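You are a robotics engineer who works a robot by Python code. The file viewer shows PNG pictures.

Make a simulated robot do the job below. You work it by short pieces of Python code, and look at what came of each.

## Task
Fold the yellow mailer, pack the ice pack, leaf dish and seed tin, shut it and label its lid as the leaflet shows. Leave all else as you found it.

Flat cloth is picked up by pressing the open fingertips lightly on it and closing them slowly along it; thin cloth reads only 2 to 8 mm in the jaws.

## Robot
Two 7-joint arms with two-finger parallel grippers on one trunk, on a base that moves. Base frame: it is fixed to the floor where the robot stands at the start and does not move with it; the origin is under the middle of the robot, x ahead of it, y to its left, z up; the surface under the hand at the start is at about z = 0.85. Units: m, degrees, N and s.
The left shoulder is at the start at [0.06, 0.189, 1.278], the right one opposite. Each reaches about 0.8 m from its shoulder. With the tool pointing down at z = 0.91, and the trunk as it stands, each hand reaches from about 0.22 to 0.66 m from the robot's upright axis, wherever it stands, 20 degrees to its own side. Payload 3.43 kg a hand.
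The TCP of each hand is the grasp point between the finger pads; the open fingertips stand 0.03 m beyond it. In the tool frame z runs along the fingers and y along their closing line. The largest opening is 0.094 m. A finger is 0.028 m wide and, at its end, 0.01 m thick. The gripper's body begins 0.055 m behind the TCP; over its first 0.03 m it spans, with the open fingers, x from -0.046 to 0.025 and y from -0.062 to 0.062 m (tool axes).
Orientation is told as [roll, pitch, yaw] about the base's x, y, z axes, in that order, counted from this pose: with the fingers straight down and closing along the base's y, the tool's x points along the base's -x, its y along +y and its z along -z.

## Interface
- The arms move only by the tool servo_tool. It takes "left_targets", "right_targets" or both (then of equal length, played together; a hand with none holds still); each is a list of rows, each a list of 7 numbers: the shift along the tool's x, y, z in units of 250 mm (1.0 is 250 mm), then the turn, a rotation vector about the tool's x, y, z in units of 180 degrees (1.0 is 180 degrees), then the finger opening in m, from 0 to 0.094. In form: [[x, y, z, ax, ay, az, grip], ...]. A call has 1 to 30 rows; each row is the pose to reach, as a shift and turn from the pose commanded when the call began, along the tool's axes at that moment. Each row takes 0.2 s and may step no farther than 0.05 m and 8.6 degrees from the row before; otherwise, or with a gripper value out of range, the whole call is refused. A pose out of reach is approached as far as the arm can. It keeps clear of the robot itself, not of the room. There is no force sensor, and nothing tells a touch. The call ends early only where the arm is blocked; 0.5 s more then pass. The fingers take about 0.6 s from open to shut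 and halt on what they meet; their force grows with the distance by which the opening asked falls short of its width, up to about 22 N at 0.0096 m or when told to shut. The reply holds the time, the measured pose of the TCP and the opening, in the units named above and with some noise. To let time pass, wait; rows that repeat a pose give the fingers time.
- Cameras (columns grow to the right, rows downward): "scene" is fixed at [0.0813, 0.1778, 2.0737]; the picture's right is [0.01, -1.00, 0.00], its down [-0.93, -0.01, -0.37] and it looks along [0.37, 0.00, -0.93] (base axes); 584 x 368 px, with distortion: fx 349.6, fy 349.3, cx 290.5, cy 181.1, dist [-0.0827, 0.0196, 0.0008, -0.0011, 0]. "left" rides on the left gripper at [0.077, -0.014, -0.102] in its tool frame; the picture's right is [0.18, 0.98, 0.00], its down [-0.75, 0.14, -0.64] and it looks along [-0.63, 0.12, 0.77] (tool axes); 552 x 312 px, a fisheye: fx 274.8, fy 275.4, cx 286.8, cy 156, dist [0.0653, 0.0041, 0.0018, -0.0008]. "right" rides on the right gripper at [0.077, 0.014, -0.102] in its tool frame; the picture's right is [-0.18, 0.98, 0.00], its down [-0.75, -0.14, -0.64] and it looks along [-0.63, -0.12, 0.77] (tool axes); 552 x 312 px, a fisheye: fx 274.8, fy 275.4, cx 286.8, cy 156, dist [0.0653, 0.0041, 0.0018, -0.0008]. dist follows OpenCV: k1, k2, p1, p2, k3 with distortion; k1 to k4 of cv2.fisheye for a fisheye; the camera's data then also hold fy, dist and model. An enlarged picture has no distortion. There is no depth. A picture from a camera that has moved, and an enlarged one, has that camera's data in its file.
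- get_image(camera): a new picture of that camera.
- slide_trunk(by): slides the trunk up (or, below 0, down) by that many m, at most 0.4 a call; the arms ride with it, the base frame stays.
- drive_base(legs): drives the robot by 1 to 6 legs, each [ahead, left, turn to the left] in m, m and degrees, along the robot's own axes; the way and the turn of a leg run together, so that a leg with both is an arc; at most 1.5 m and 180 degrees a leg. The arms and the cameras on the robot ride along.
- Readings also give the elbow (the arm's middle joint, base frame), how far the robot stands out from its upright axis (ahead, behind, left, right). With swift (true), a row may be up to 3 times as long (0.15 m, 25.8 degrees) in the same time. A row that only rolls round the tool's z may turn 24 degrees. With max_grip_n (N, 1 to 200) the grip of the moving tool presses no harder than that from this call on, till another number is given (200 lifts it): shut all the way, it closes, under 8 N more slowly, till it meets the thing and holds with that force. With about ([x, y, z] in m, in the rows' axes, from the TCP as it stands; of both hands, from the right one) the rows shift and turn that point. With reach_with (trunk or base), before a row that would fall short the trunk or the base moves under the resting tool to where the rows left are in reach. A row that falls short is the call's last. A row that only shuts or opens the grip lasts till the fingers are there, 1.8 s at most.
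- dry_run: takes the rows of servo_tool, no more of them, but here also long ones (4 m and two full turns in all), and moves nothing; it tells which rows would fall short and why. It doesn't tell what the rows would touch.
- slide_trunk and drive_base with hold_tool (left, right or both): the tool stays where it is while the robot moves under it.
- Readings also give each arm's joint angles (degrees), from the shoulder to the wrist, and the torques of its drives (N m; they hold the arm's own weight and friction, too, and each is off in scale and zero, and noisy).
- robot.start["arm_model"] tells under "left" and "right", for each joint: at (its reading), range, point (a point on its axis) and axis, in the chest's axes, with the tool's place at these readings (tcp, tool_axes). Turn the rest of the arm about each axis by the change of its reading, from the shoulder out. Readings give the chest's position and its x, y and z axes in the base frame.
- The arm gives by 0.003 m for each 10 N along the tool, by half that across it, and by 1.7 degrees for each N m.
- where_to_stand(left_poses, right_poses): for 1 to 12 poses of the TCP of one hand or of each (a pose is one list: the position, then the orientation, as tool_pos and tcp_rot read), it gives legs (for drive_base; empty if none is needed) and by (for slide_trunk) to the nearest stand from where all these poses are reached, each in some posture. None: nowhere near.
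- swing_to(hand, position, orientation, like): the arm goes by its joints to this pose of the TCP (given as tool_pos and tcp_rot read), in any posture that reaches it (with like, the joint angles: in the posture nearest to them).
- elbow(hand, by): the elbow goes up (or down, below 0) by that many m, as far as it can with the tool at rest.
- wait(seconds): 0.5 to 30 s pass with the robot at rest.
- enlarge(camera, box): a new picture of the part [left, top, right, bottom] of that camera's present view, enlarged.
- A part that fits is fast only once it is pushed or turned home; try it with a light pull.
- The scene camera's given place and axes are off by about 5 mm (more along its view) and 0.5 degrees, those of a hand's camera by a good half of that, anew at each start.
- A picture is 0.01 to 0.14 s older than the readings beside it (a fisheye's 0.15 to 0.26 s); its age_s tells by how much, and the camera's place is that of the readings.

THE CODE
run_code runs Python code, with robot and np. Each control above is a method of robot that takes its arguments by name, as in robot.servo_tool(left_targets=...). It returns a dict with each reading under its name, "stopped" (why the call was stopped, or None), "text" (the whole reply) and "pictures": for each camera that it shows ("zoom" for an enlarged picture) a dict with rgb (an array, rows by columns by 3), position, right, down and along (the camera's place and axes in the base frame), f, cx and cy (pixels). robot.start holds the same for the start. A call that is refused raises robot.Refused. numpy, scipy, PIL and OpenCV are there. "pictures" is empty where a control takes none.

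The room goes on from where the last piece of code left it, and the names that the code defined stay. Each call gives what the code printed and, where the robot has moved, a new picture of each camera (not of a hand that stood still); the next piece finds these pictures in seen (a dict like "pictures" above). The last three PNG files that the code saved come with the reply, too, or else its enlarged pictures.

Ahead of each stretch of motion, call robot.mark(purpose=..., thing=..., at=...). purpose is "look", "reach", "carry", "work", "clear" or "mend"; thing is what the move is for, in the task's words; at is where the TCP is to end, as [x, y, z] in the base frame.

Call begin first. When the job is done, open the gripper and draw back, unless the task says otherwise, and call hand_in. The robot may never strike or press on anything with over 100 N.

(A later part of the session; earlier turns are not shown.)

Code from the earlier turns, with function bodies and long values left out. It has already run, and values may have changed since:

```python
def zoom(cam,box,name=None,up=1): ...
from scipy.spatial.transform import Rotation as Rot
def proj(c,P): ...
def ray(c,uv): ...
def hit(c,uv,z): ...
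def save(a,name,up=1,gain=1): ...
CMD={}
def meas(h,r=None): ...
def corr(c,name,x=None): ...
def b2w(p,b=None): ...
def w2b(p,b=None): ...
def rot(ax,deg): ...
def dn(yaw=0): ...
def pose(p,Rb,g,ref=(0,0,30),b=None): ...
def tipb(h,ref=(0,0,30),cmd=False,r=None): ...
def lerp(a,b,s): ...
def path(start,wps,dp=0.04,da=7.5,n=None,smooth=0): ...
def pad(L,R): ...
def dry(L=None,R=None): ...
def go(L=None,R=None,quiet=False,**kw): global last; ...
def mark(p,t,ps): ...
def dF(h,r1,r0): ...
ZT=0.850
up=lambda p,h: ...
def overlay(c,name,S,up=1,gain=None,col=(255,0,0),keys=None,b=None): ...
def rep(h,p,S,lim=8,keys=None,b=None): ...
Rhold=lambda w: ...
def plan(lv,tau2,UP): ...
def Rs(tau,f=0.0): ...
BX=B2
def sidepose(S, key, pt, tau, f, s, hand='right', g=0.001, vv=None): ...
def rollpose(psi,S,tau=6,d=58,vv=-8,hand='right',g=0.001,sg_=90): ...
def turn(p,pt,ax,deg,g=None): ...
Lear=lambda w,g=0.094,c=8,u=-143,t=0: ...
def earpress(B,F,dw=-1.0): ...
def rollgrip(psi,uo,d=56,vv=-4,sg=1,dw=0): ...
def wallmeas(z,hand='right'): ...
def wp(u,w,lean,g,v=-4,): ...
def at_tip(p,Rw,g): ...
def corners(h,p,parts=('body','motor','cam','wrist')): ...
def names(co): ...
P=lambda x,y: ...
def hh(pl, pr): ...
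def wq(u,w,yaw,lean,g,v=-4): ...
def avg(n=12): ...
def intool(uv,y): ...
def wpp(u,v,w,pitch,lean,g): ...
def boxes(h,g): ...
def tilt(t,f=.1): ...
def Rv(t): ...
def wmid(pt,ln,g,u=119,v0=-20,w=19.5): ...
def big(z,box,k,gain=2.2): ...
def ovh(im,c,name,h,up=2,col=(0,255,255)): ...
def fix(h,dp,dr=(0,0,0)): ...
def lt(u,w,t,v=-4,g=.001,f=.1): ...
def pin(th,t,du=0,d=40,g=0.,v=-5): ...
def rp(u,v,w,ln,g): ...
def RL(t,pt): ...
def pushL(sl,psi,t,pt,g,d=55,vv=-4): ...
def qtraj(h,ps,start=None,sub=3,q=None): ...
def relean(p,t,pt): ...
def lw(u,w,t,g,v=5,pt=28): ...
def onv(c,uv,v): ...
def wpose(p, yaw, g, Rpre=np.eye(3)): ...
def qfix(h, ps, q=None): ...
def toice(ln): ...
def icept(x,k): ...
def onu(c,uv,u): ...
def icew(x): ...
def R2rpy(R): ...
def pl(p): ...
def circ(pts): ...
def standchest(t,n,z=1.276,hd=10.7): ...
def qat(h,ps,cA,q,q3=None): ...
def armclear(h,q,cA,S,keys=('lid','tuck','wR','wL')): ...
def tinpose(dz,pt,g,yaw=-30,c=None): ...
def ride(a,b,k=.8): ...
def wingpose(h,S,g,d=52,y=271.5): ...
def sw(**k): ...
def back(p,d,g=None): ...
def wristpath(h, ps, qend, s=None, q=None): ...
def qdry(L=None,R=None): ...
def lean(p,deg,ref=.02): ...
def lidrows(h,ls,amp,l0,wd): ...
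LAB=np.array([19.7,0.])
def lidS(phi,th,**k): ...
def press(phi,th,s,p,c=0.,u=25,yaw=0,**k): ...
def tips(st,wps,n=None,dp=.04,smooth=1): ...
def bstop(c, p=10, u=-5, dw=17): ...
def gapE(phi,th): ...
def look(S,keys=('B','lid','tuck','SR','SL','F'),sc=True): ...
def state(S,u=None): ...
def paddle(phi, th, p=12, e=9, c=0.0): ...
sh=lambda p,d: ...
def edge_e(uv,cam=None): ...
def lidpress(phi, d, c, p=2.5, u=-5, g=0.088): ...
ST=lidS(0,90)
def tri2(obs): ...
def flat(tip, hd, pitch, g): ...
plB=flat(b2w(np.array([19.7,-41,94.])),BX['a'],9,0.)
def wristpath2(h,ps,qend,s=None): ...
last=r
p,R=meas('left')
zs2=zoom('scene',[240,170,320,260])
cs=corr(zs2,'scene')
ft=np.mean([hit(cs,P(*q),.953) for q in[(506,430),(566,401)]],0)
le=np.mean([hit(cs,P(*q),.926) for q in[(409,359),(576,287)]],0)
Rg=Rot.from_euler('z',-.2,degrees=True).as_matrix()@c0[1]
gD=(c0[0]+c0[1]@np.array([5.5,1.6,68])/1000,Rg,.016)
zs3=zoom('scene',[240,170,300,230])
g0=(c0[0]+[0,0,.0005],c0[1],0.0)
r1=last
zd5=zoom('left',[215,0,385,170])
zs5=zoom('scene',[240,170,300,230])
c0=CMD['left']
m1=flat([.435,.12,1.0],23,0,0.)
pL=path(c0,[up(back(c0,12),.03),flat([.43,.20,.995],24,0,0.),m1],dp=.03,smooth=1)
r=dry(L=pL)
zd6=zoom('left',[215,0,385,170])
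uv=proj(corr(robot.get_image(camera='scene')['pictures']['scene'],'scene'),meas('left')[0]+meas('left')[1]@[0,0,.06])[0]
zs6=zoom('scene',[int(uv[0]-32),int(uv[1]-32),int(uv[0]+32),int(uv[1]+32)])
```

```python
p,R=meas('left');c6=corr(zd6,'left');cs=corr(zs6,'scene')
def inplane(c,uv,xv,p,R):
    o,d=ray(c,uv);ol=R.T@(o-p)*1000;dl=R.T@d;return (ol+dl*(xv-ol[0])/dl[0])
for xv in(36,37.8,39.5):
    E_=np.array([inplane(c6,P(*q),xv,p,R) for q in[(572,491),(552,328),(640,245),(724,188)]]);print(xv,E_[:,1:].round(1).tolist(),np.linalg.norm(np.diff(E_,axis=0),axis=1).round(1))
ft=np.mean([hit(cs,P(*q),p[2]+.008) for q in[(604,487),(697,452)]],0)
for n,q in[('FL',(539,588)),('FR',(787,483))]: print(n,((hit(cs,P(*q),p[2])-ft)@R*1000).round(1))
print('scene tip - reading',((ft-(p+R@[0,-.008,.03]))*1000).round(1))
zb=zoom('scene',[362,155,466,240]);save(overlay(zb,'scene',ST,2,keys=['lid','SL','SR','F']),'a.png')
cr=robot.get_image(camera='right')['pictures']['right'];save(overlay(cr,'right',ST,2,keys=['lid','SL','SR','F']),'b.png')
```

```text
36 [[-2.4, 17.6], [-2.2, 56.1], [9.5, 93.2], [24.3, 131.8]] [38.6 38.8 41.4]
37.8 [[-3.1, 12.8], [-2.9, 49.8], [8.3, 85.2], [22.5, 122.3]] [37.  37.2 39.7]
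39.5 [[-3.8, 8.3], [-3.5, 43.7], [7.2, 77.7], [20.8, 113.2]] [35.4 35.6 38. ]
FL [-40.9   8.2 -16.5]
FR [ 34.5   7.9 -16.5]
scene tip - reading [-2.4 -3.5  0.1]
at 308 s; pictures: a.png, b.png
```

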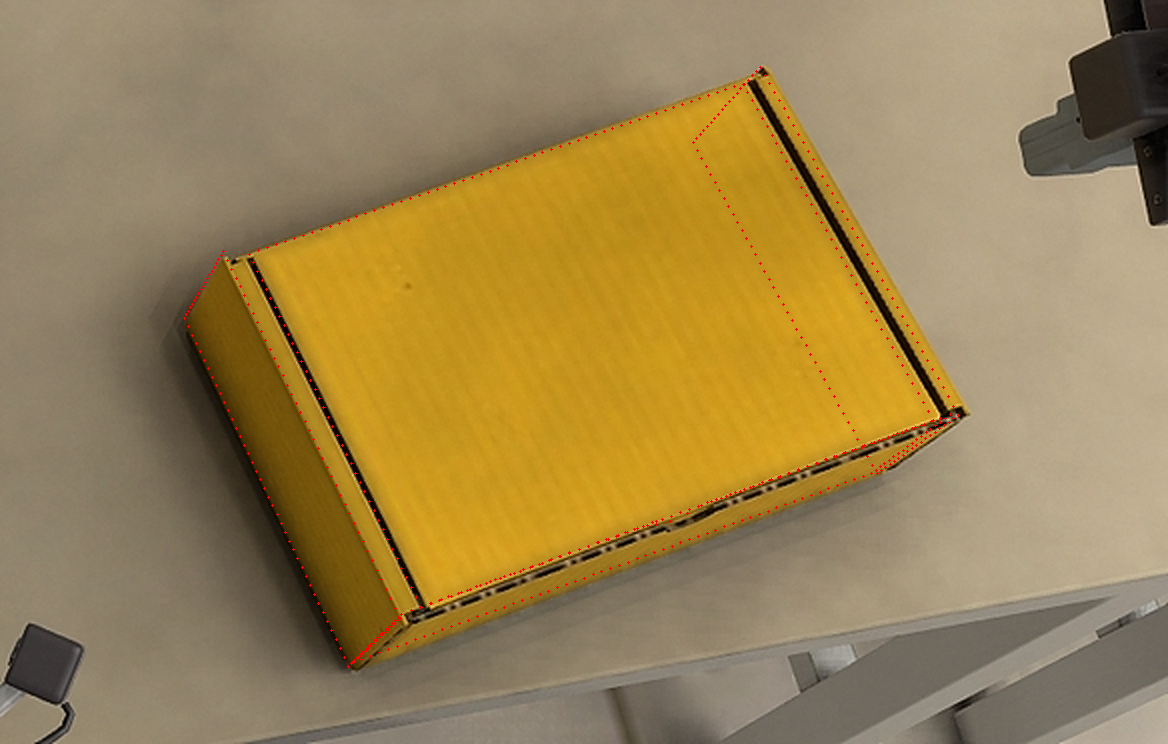

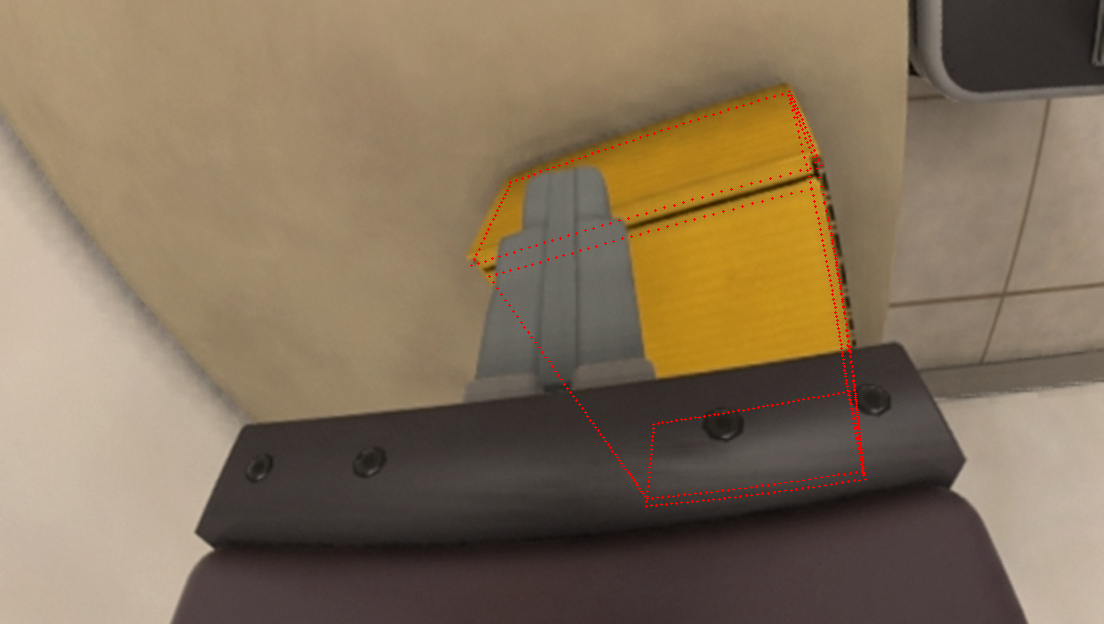

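```python
cb=corr(zb,'scene');TOP=np.array([hit(cb,P(*q),ZT+.079) for q in[(407,624),(969,414),(768,68),(222,258)]])
cS=TOP.mean(0);ux=(TOP[1]+TOP[2]-TOP[0]-TOP[3]);aS=np.degrees(np.arctan2(ux[1],ux[0]))+90;print(cS,aS,[round(np.linalg.norm(TOP[i]-TOP[(i+1)%4])*1000,1) for i in range(4)],BX)
BS=dict(c=cS[:2].copy(),a=aS)                       # box as the scene camera sees it
BX=dict(c=cS[:2]+[.0024,.0035],a=aS-.3);ST=lidS(0,90,B=90.5,F=89.5)
LO=np.array([1.5,0.,0.])
def lay(h1,al,g=0.,yaw=0.):
    J=np.array([LAB[0],56.6-np.sqrt(75.4**2-min(h1,31.6)**2),80.5+h1])+LO
    p=flat(b2w(J),BX['a']+yaw,al,g);return back(p,20.5)
hv_=lay(42,5)
pL=path(CMD['left'],[sh(hv_,[-150,-5,28]),sh(hv_,[-40,0,16]),hv_],dp=.04,smooth=1)
nR=pose([130,40,135],rot('u',12)@dn(85),0.);pR=path(CMD['right'],[nR],n=len(pL))
lay_seq=[lay(h,a) for h,a in[(31.6,5),(22,11),(13,18),(6,24),(1.5,30)]]
tk=pose([LAB[0],38,82],rot('u',12)@dn(90),0.)
for a in pL[-5:]+lay_seq: print(w2b(a[0]+a[1]@[0,0,.03]).round(0),rep('left',a,ST,25,keys=['lid','F','SL','SR']),hh(a,tk))
r=dry(pL+lay_seq,pR+path(nR,[up(tk,.03),tk],n=5));assert 'every row' in r['text']
mark('carry','label',lay_seq[-1]);go(pL,pR)
zb2=zoom('scene',[362,155,466,240]);save(zb2['rgb'],'a.png',2,1.3)
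zd7=zoom('left',[215,0,385,170]);save(zd7['rgb'],'b.png',2,1.3)
```

```text
[ 0.4955 -0.2652  0.929 ] 19.688368033915282 [np.float64(250.6), np.float64(163.5), np.float64(252.5), np.float64(164.7)] {'c': array([ 0.497 , -0.2628]), 'a': 19.352471785447143}
[-129.  -33.  151.]  94
[-91. -35. 148.]  60
[-53. -34. 144.]  33
[-15. -33. 136.]  7
[ 21. -32. 124.]  17
[ 21. -32. 114.] fin+/lid:21 car+/F:22 car+/lid:23 fin+/F:24 tip+/lid:25 25
[ 21. -36. 106.] fin+/lid:16 tip+/lid:18 fin+/F:21 car+/F:23 car+/lid:25 30
[ 21. -37. 100.] tip+/lid:11 fin+/lid:12 fin+/F:18 tip-/lid:21 fin-/lid:25 34
[ 21. -37.  95.] tip+/lid:7 fin+/lid:10 tip-/lid:16 fin+/F:17 fin-/lid:22 37
[ 21. -37.  92.] tip+/lid:5 fin+/lid:10 tip-/lid:13 fin+/F:19 fin-/lid:22 35
dry: every row is in reach
t 311.1 stopped None chest z 1.196
  left [ 0.4517 -0.3035  0.9783] [-85.0, -0.3, 109.8] gap 0.0001 err [ 5.4 -1.1  1.4] [0.3 0.1 0.4] 
     q [-40.1, 55.3, 32.3, 84.0, 49.9, -79.8, 83.4] tq [0.77, -15.11, -8.24, -1.96, -0.26, -1.3, 0.11]
  right [ 0.5757 -0.3751  1.0149] [-12.2, -1.1, 104.5] gap 0.0 err [ 2.7 -1.9  0.6] [ 0.1 -0.2 -0. ] 
     q [-7.9, 60.2, 2.7, 56.0, 0.0, 48.7, -85.7] tq [0.58, -19.78, -9.42, -2.25, -0.05, -0.27, -0.01]
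at 311 s; pictures: scene, right, left, a.png, b.png
```

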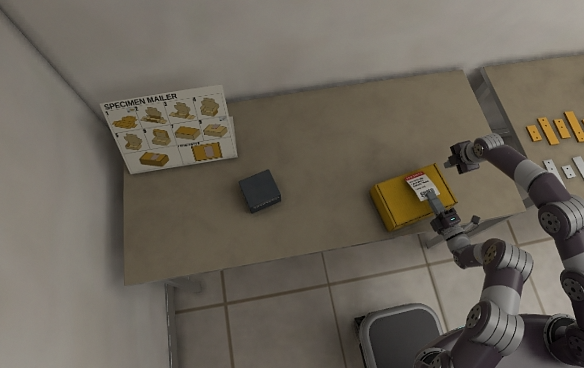

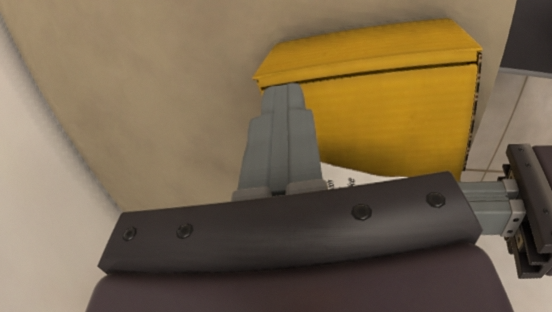

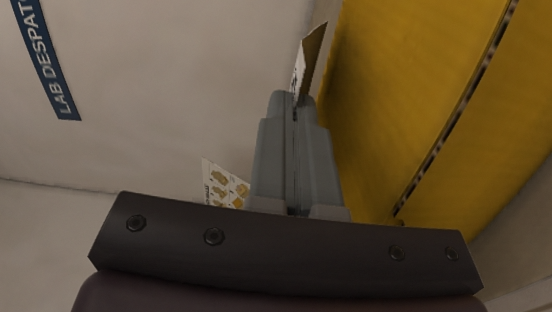

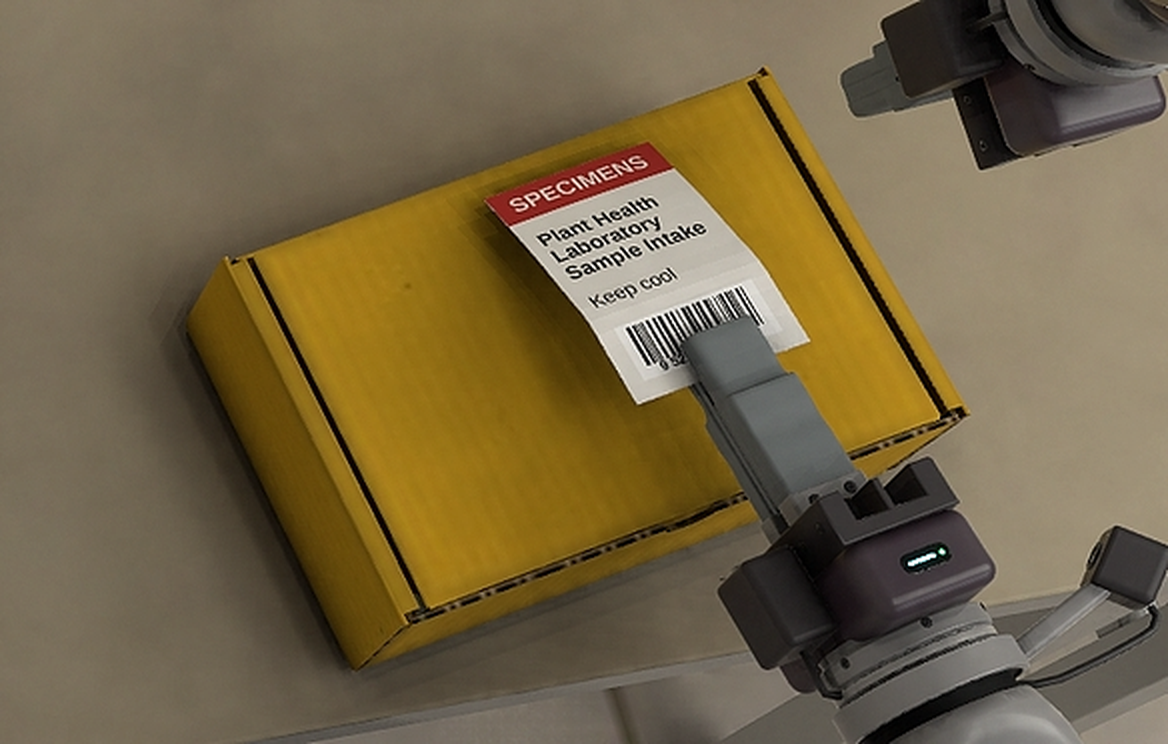

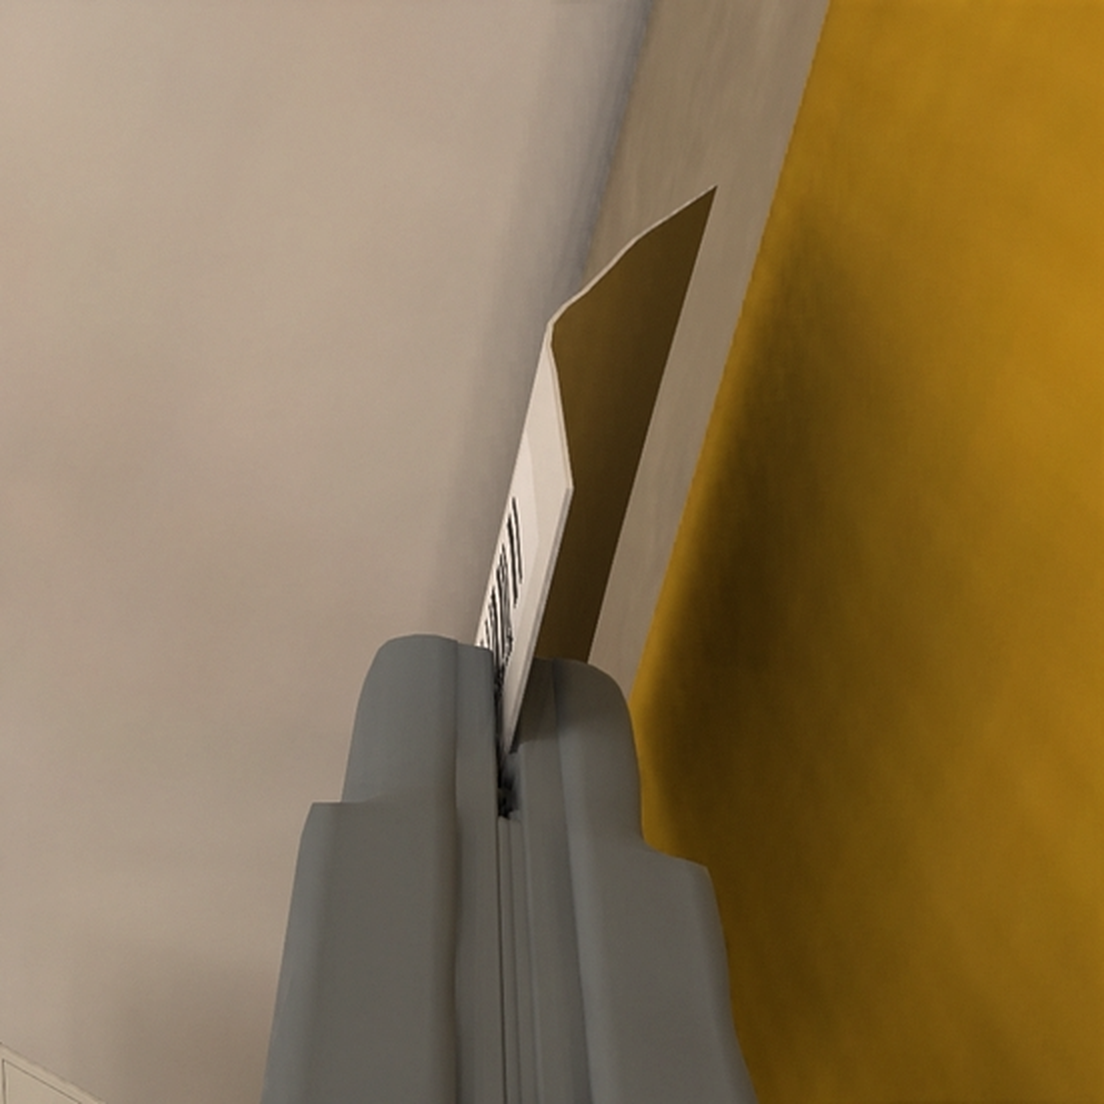

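```python
cb2=corr(zb2,'scene');tw=tipb('left')[2];print(tipb('left'),tipb('left',cmd=True))
def inS(q,w,c=None): return w2b(hit(c or cb2,P(*q),ZT+w/1000),BS)[:2]
wn,wf=tw-1.5+1.5,tw-1.5-1.8-30.7
Q_=np.array([inS((485,198),wf),inS((650,142),wf),inS((809,341),wn),inS((639,405),wn)]);print(Q_.round(1))
far,near=Q_[:2].mean(0),Q_[2:].mean(0);print('far',far,'near',near,'axis',np.degrees(np.arctan2(-(far-near)[0],(far-near)[1])),'edges',np.degrees(np.arctan2(*(Q_[1]-Q_[0])[::-1])),np.degrees(np.arctan2(*(Q_[2]-Q_[3])[::-1])))
print('lid corners',[inS(q,79).round(1) for q in[(256,258),(749,81),(937,415),(424,607)]])
p,R=meas('left');c7=corr(zd7,'left');print(inplane(c7,P(717,185),37.8,p,R))
print('box back edge, left cam',[w2b(hit(c7,P(*q),ZT+.079)).round(1) for q in[(828,5),(640,680)]])
```

```text
[ 23.8143 -27.6033 125.6854] [ 21.2    -32.2807 124.2867]
[[-19.4  65.8]
 [ 55.9  65. ]
 [ 55.2 -40.9]
 [-19.4 -41.6]]
far [18.2761 65.4197] near [ 17.9128 -41.2553] axis -0.19511518853578344 edges -0.6427526195417385 0.5710935019133864
lid corners [array([-113.8,   77.6]), array([115.2,  79.2]), array([113.7, -77.7]), array([-115.4,  -78.5])]
[ 37.8     24.9564 131.0888]
box back edge, left cam [array([80.6, 87.8, 79. ]), array([-16.8,  83.8,  79. ])]
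at 311 s; pictures: none, as the robot has not moved
```

```python
LO=np.array([3.1,-8.5,-1.8])
pL=[lay(38,5),lay(35,5),lay(31.6,5),lay(26,8),lay(20,12)]
r=dry(L=pL);assert 'every row' in r['text']
mark('carry','label',lay(1.5,30));go(L=pL);print(tipb('left'))
zb2=zoom('scene',[362,155,466,240]);save(zb2['rgb'],'a.png',2,1.3)
zd7=zoom('left',[215,0,385,170]);save(zd7['rgb'],'b.png',2,1.3)
```

```text
dry: every row is in reach
t 312.7 stopped None chest z 1.196
  left [ 0.4414 -0.3081  0.9581] [-77.8, -0.4, 109.8] gap 0.0001 err [ 5.7 -0.3 -1.1] [0.3 0.3 0.4] 
     q [-41.2, 53.7, 32.4, 86.1, 51.7, -72.9, 83.4] tq [1.45, -14.66, -8.24, -1.97, -0.11, -1.23, -0.01]
[ 24.7076 -39.4098 101.7604]
at 313 s; pictures: scene, left, a.png, b.png
```

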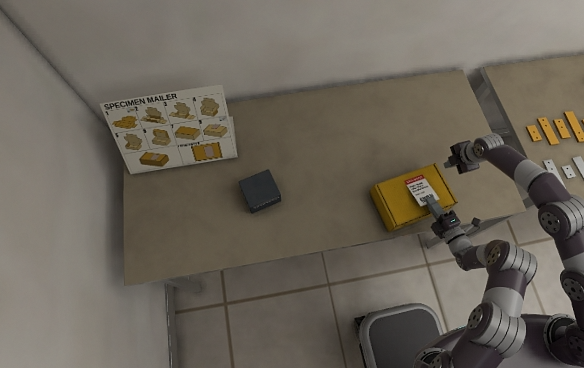

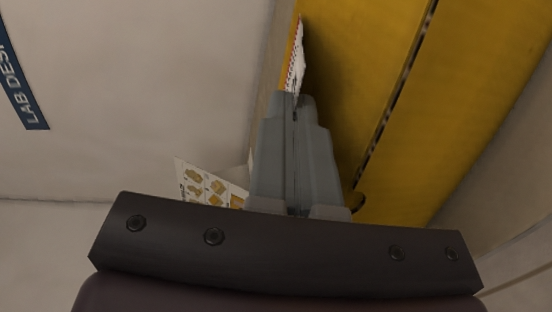

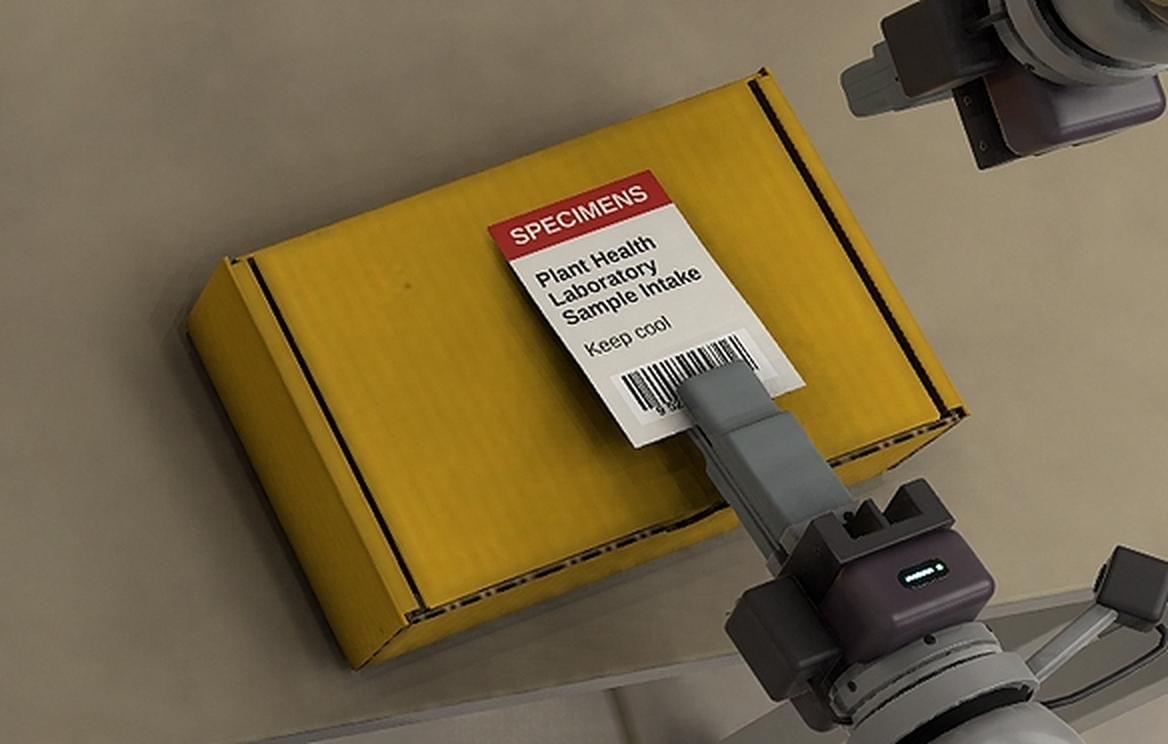

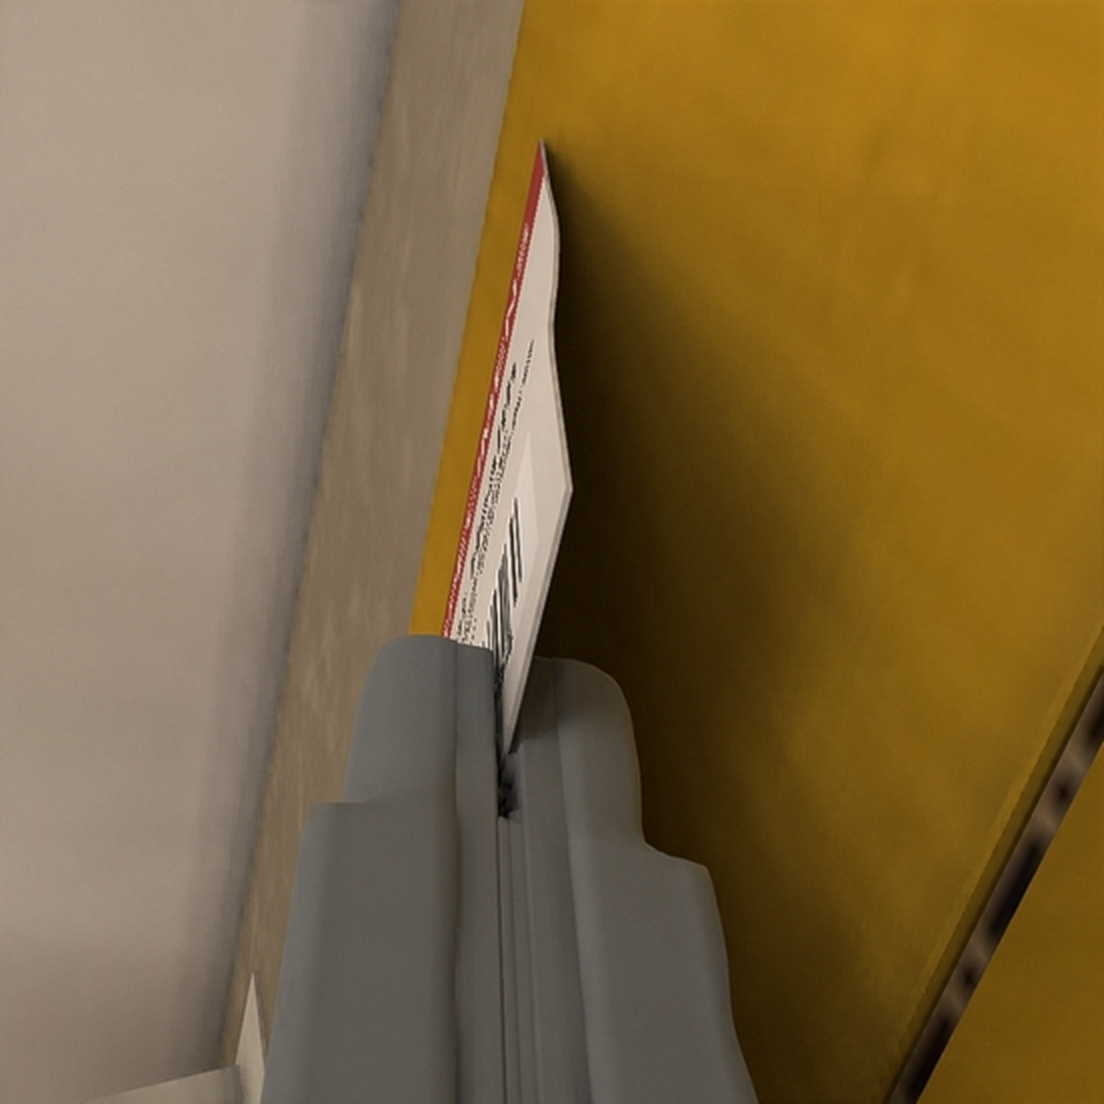

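```python
cb2=corr(zb2,'scene');wn=tipb('left')[2]+17*np.sin(np.radians(12))
Q_=np.array([inS((487,228),79.5),inS((650,169),79.5),inS((807,386),wn),inS((635,449),wn)]);print(Q_.round(1))
far,near=Q_[:2].mean(0),Q_[2:].mean(0);print('far',far,'near',near,'axis',np.degrees(np.arctan2(-(far-near)[0],(far-near)[1])),'edges',np.degrees(np.arctan2(*(Q_[1]-Q_[0])[::-1])),np.degrees(np.arctan2(*(Q_[2]-Q_[3])[::-1])))
p,R=meas('left');c7=corr(zd7,'left');q=inplane(c7,P(542,139),37.8,p,R);print(q,w2b(p+R@q/1000))
```

```text
[[-19.   56.9]
 [ 56.6  57.4]
 [ 56.4 -53.5]
 [-19.5 -53.5]]
far [18.8411 57.1548] near [ 18.4554 -53.4751] axis -0.19973458412150707 edges 0.4162846252935544 -0.0118898790149461
[ 37.8      0.5595 131.3123] [61.6419 59.7641 79.5404]
at 313 s; pictures: none, as the robot has not moved
```

```python
LO=np.array([3.6,-8.8,-1.0])
def tap(v,w,u=None,g=0.,p=10): return pose([LAB[0]+1.5 if u is None else u,v-4,w],rot('u',p)@dn(90),g)
pL=[lay(14,17),lay(8.5,22),lay(4.5,26.5),lay(1.5,30)]
pR=path(CMD['right'],[tap(40,112,u=50),tap(38,92)],dp=.03,smooth=1)+[tap(38,84),tap(38,80),tap(38,77.5),tap(38,77.5)]
a_,b_,n=pad(pL,pR);print([hh(a,b) for a,b in zip(a_,b_)])
r=dry(pL,pR);assert 'every row' in r['text']
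mark('work','label',pR[-1]);r1=last;go(pL,pR);print(tipb('left'),tipb('right'),dF('right',last,r1))
zb2=zoom('scene',[362,155,466,240]);save(zb2['rgb'],'a.png',2,1.3)
zd7=zoom('left',[195,0,365,170]);save(zd7['rgb'],'b.png',2,1.3)
```

```text
[84, 67, 55, 49, 44, 41, 39, 39]
dry: every row is in reach
t 315.1 stopped None chest z 1.1936
  left [ 0.4435 -0.307   0.9552] [-60.0, -0.1, 109.7] gap 0.0001 err [ 5.1  0.4 -1. ] [0.1 0.  0.3] 
     q [-38.1, 40.4, 39.6, 83.2, 56.3, -49.5, 73.8] tq [0.5, -13.72, -8.75, -2.69, -0.22, -1.0, 0.03]
  right [ 0.5352 -0.2741  0.9609] [-10.3, 0.3, 109.4] gap 0.0 err [ 3.1 -1.9  3.9] [-0.2 -0.4  0. ] 
     q [-19.0, 69.9, 0.1, 50.2, -2.9, 49.6, -77.9] tq [-0.07, -15.21, -7.41, -1.13, 0.14, -0.27, 0.03]
[ 24.4546 -40.4049  90.2   ] [24.1829 36.4004 81.3839] [-1.0094  1.419  -7.2197]
at 315 s; pictures: scene, right, left, a.png, b.png
```

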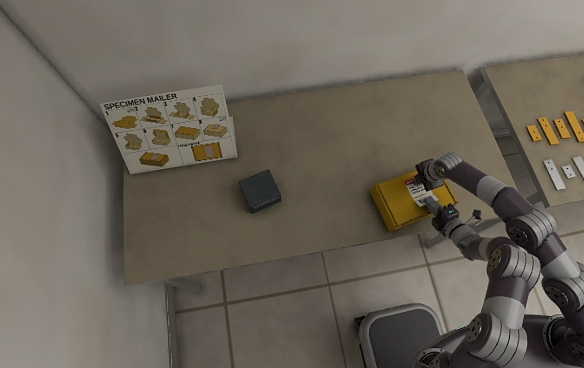

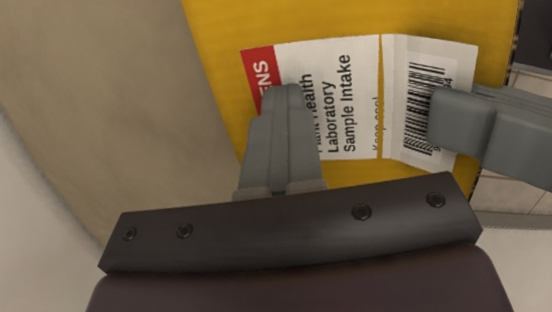

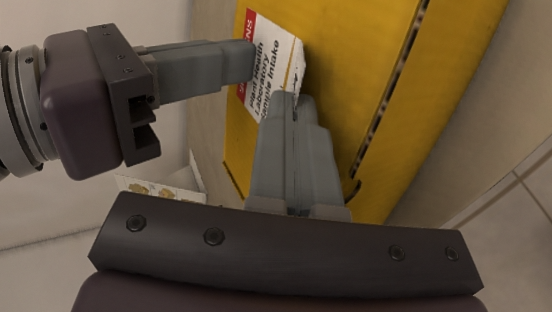

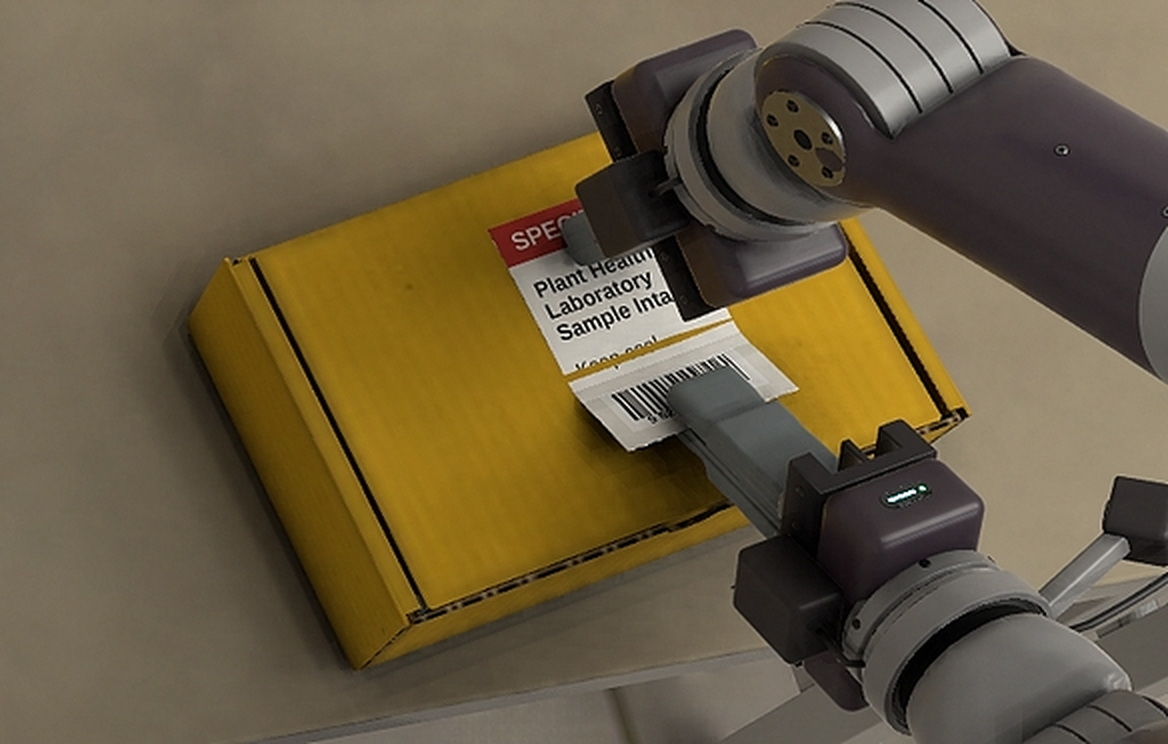

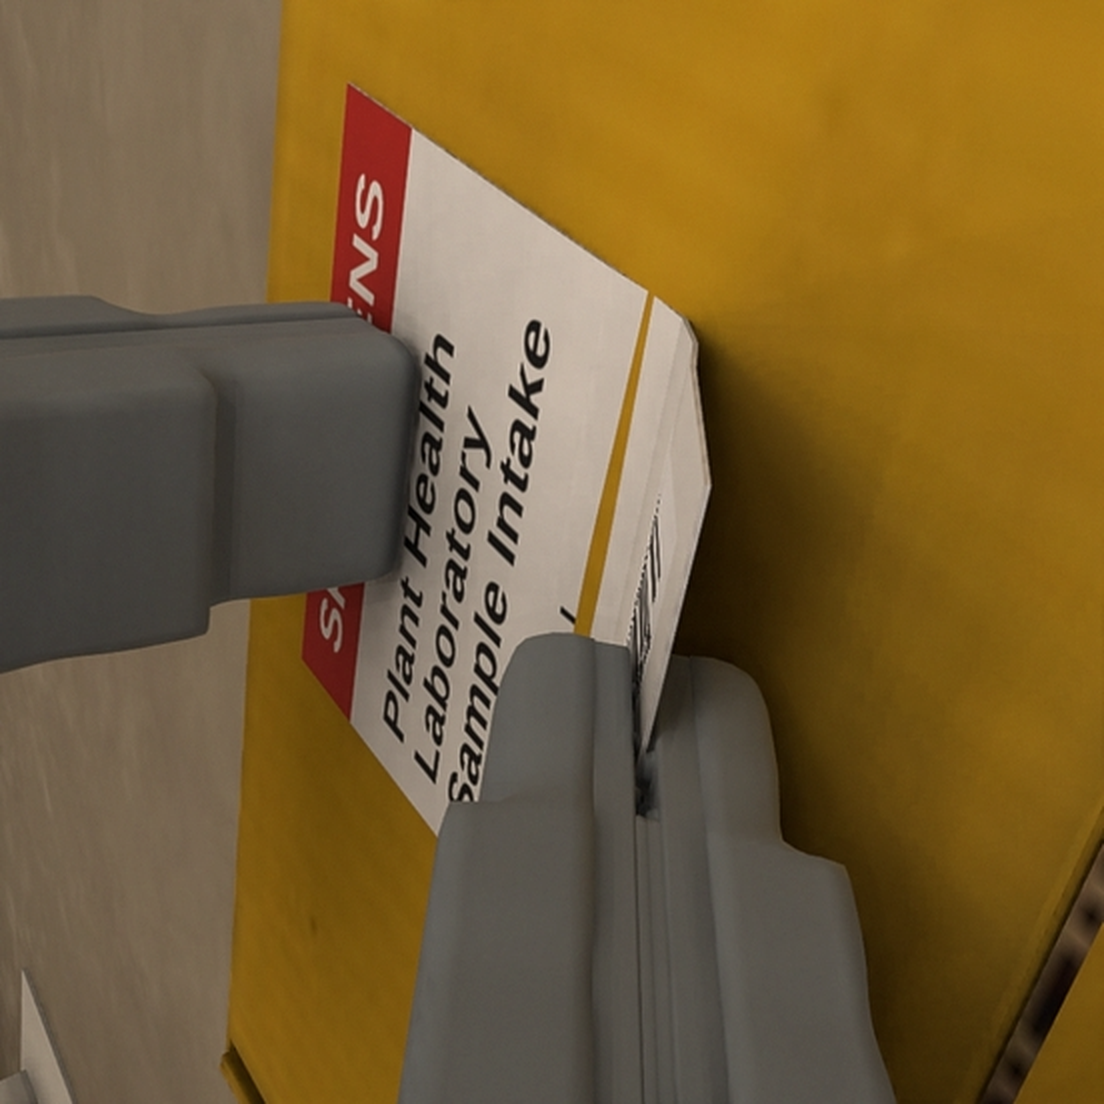

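```python
c0=CMD['left'];o=(c0[0]-c0[1]@[0,.004,0],c0[1],.009)
pL=[lerp(c0,o,.6),o,o,back(o,12),back(o,26)]
pL[0]=(pL[0][0],pL[0][1],.009)
eL=sh(back(o,60,.02),[-95,0,25]);pL+=path(pL[-1],[back(o,48,.012),eL],dp=.035,smooth=1)
r=dry(L=pL);assert 'every row' in r['text']
mark('clear','label',eL);go(L=pL)
c=robot.get_image(camera='right')['pictures']['right'];save(c['rgb'],'b.png',2,1.2)
zb2=zoom('scene',[362,155,466,240]);save(zb2['rgb'],'a.png',2,1.3)
zd7=zoom('left',[230,0,400,150]);save(np.rot90(zd7['rgb'],-1),'c.png',2,1.3)
```

```text
dry: every row is in reach
t 318.4 stopped None chest z 1.1938
  left [ 0.3646 -0.2343  1.0131] [-59.7, -0.2, 109.6] gap 0.02 err [ 4.9  0.1 -1.6] [0.1 0.3 0.2] 
     q [-32.2, 14.1, 52.5, 104.3, 45.1, -53.2, 82.5] tq [0.62, -9.78, -8.3, -2.71, -0.07, -1.11, 0.09]
at 318 s; pictures: scene, left, b.png, a.png, c.png
```

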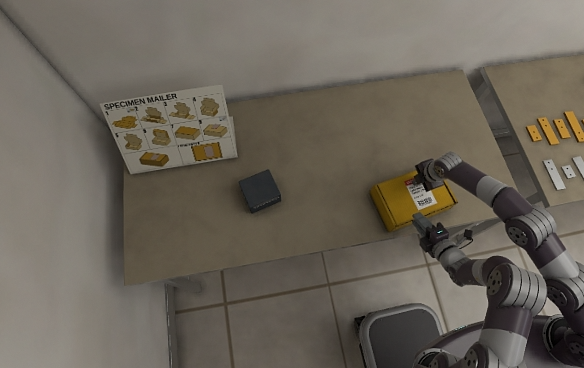

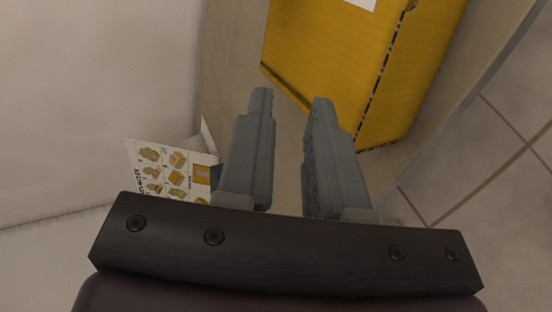

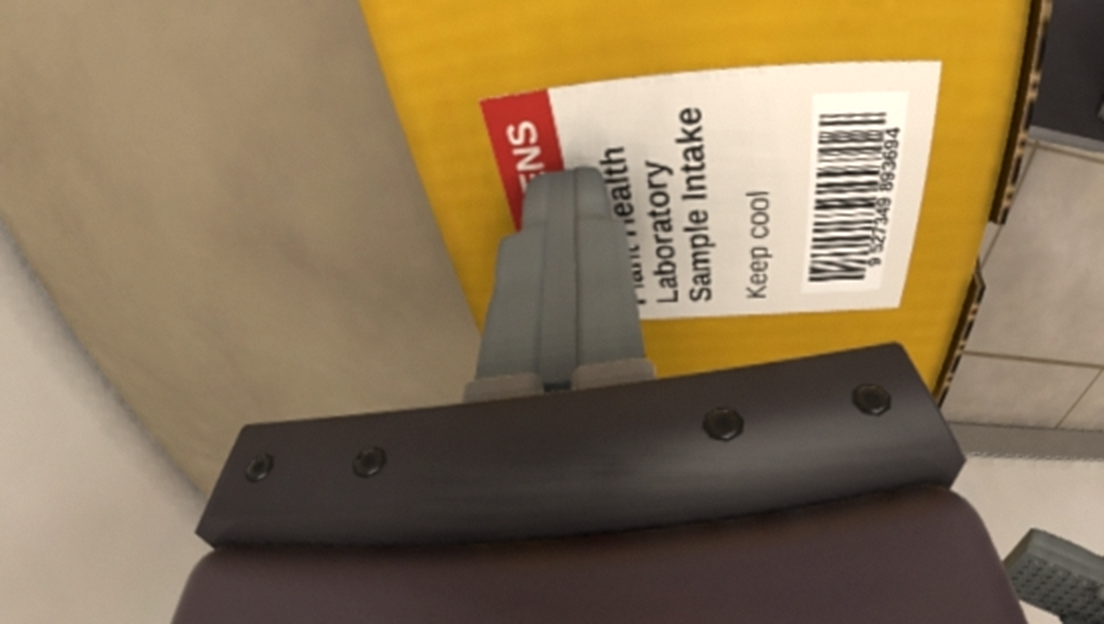

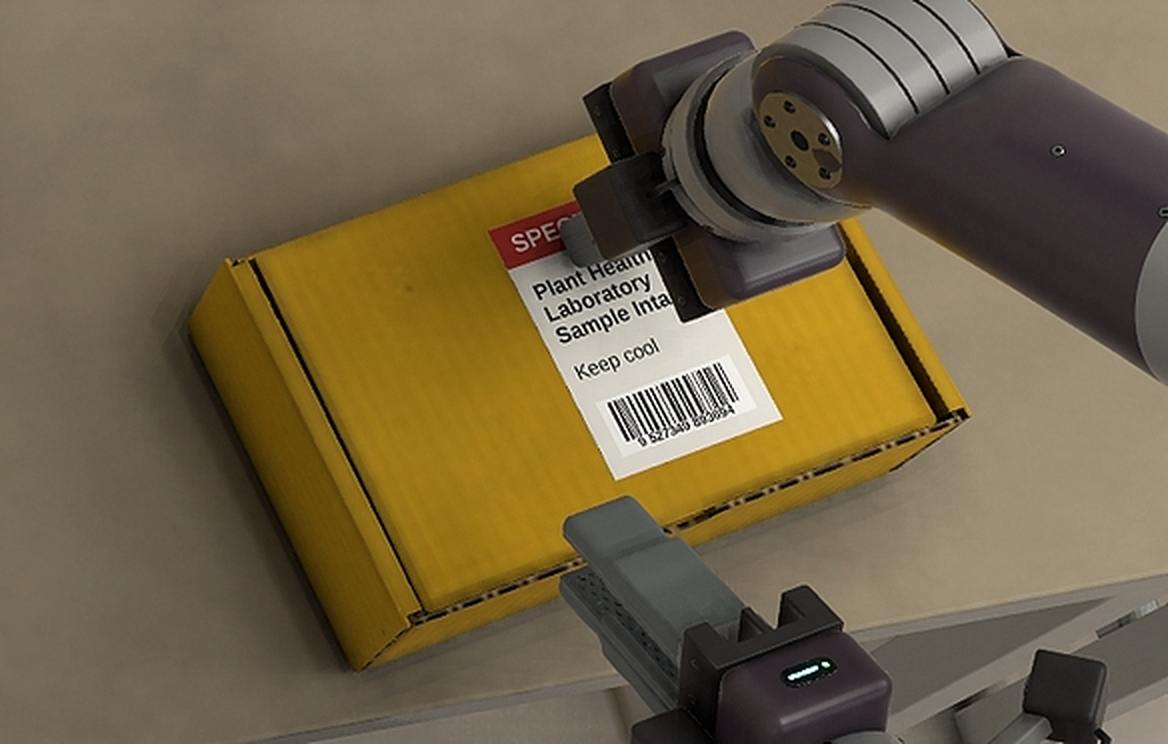

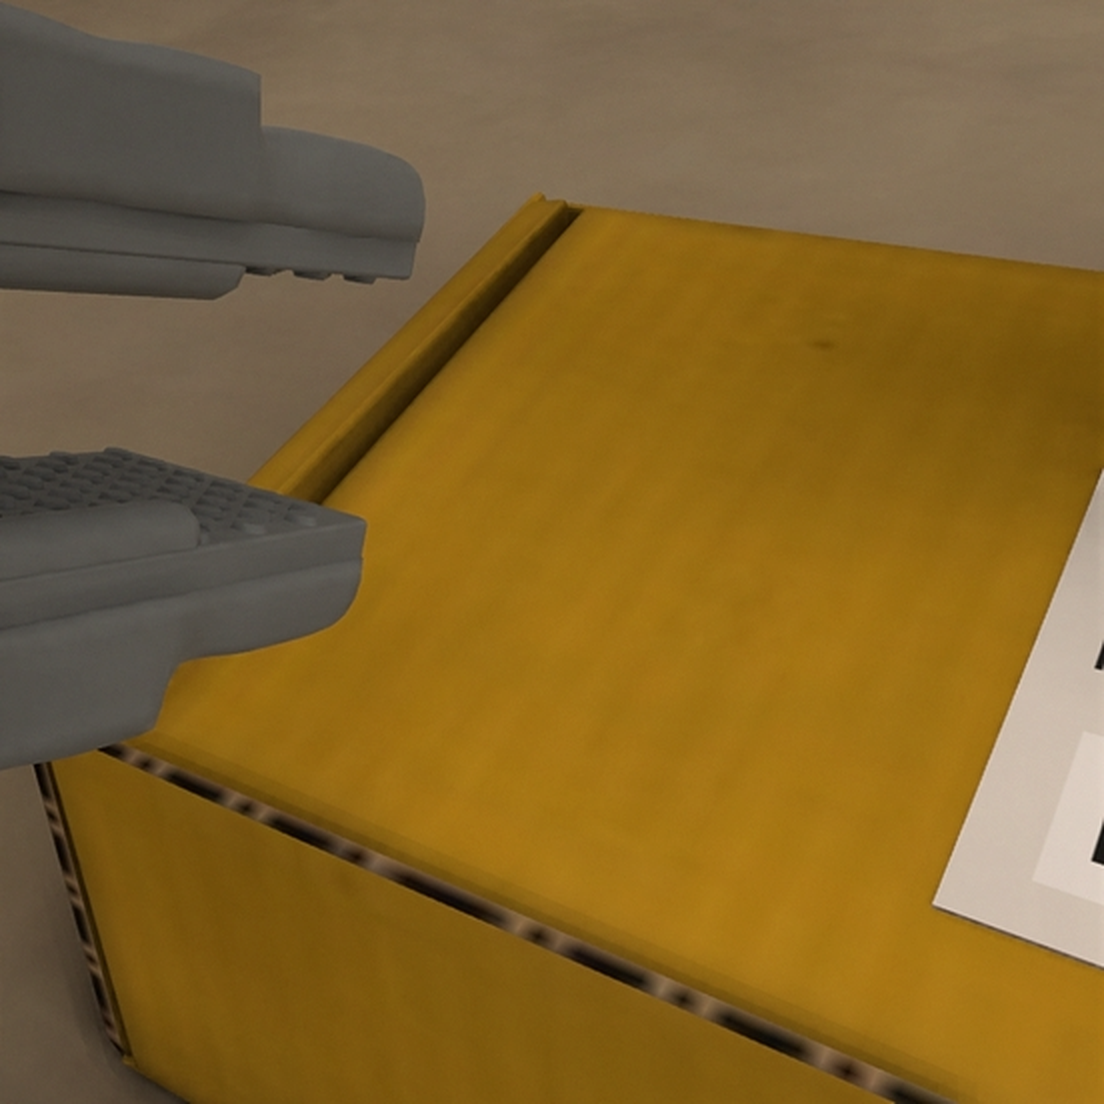

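```python
pR=[tap(36,85),tap(18,89),tap(1,84),tap(0,78.5),tap(0,75.8),tap(0,75.8)]
r=dry(R=pR);assert 'every row' in r['text']
print(hh(CMD['left'],tap(-38,90)))
mark('work','label',pR[-1]);go(R=pR);print(tipb('right'),dF('right',last,r1))
pR=[tap(-2,84),tap(-20,88),tap(-37,83),tap(-38,77.5),tap(-38,74.6),tap(-38,74.6)]
r=dry(R=pR);assert 'every row' in r['text']
mark('work','label',pR[-1]);go(R=pR);print(tipb('right'),dF('right',last,r1))
c=robot.get_image(camera='right')['pictures']['right'];save(c['rgb'],'b.png',2,1.2)
zb2=zoom('scene',[362,155,466,240]);save(zb2['rgb'],'a.png',2,1.3)
```

```text
dry: every row is in reach
35
t 319.7 stopped None chest z 1.1937
  right [ 0.4981 -0.2866  0.9584] [-10.4, 0.3, 109.4] gap 0.0 err [ 1.8 -1.8  3.1] [-0.2 -0.5  0. ] 
     q [-19.7, 59.7, 5.0, 65.9, -3.7, 39.1, -76.3] tq [0.31, -13.83, -6.91, -0.66, 0.09, 0.01, 0.03]
[23.6579 -2.6937 78.8933] [-0.4692  0.861  -9.3239]
dry: every row is in reach
t 321.0 stopped None chest z 1.1937
  right [ 0.4629 -0.2982  0.9577] [-10.4, 0.2, 109.4] gap 0.0 err [ 2.4 -0.8  3.6] [-0.1 -0.4  0. ] 
     q [-20.6, 51.7, 9.7, 76.7, -4.6, 31.7, -74.2] tq [1.04, -13.11, -6.32, -0.51, -0.03, 0.13, -0.08]
[ 22.8632 -39.7484  78.193 ] [  0.6982   1.0897 -11.3177]
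at 321 s; pictures: scene, right, b.png, a.png
```

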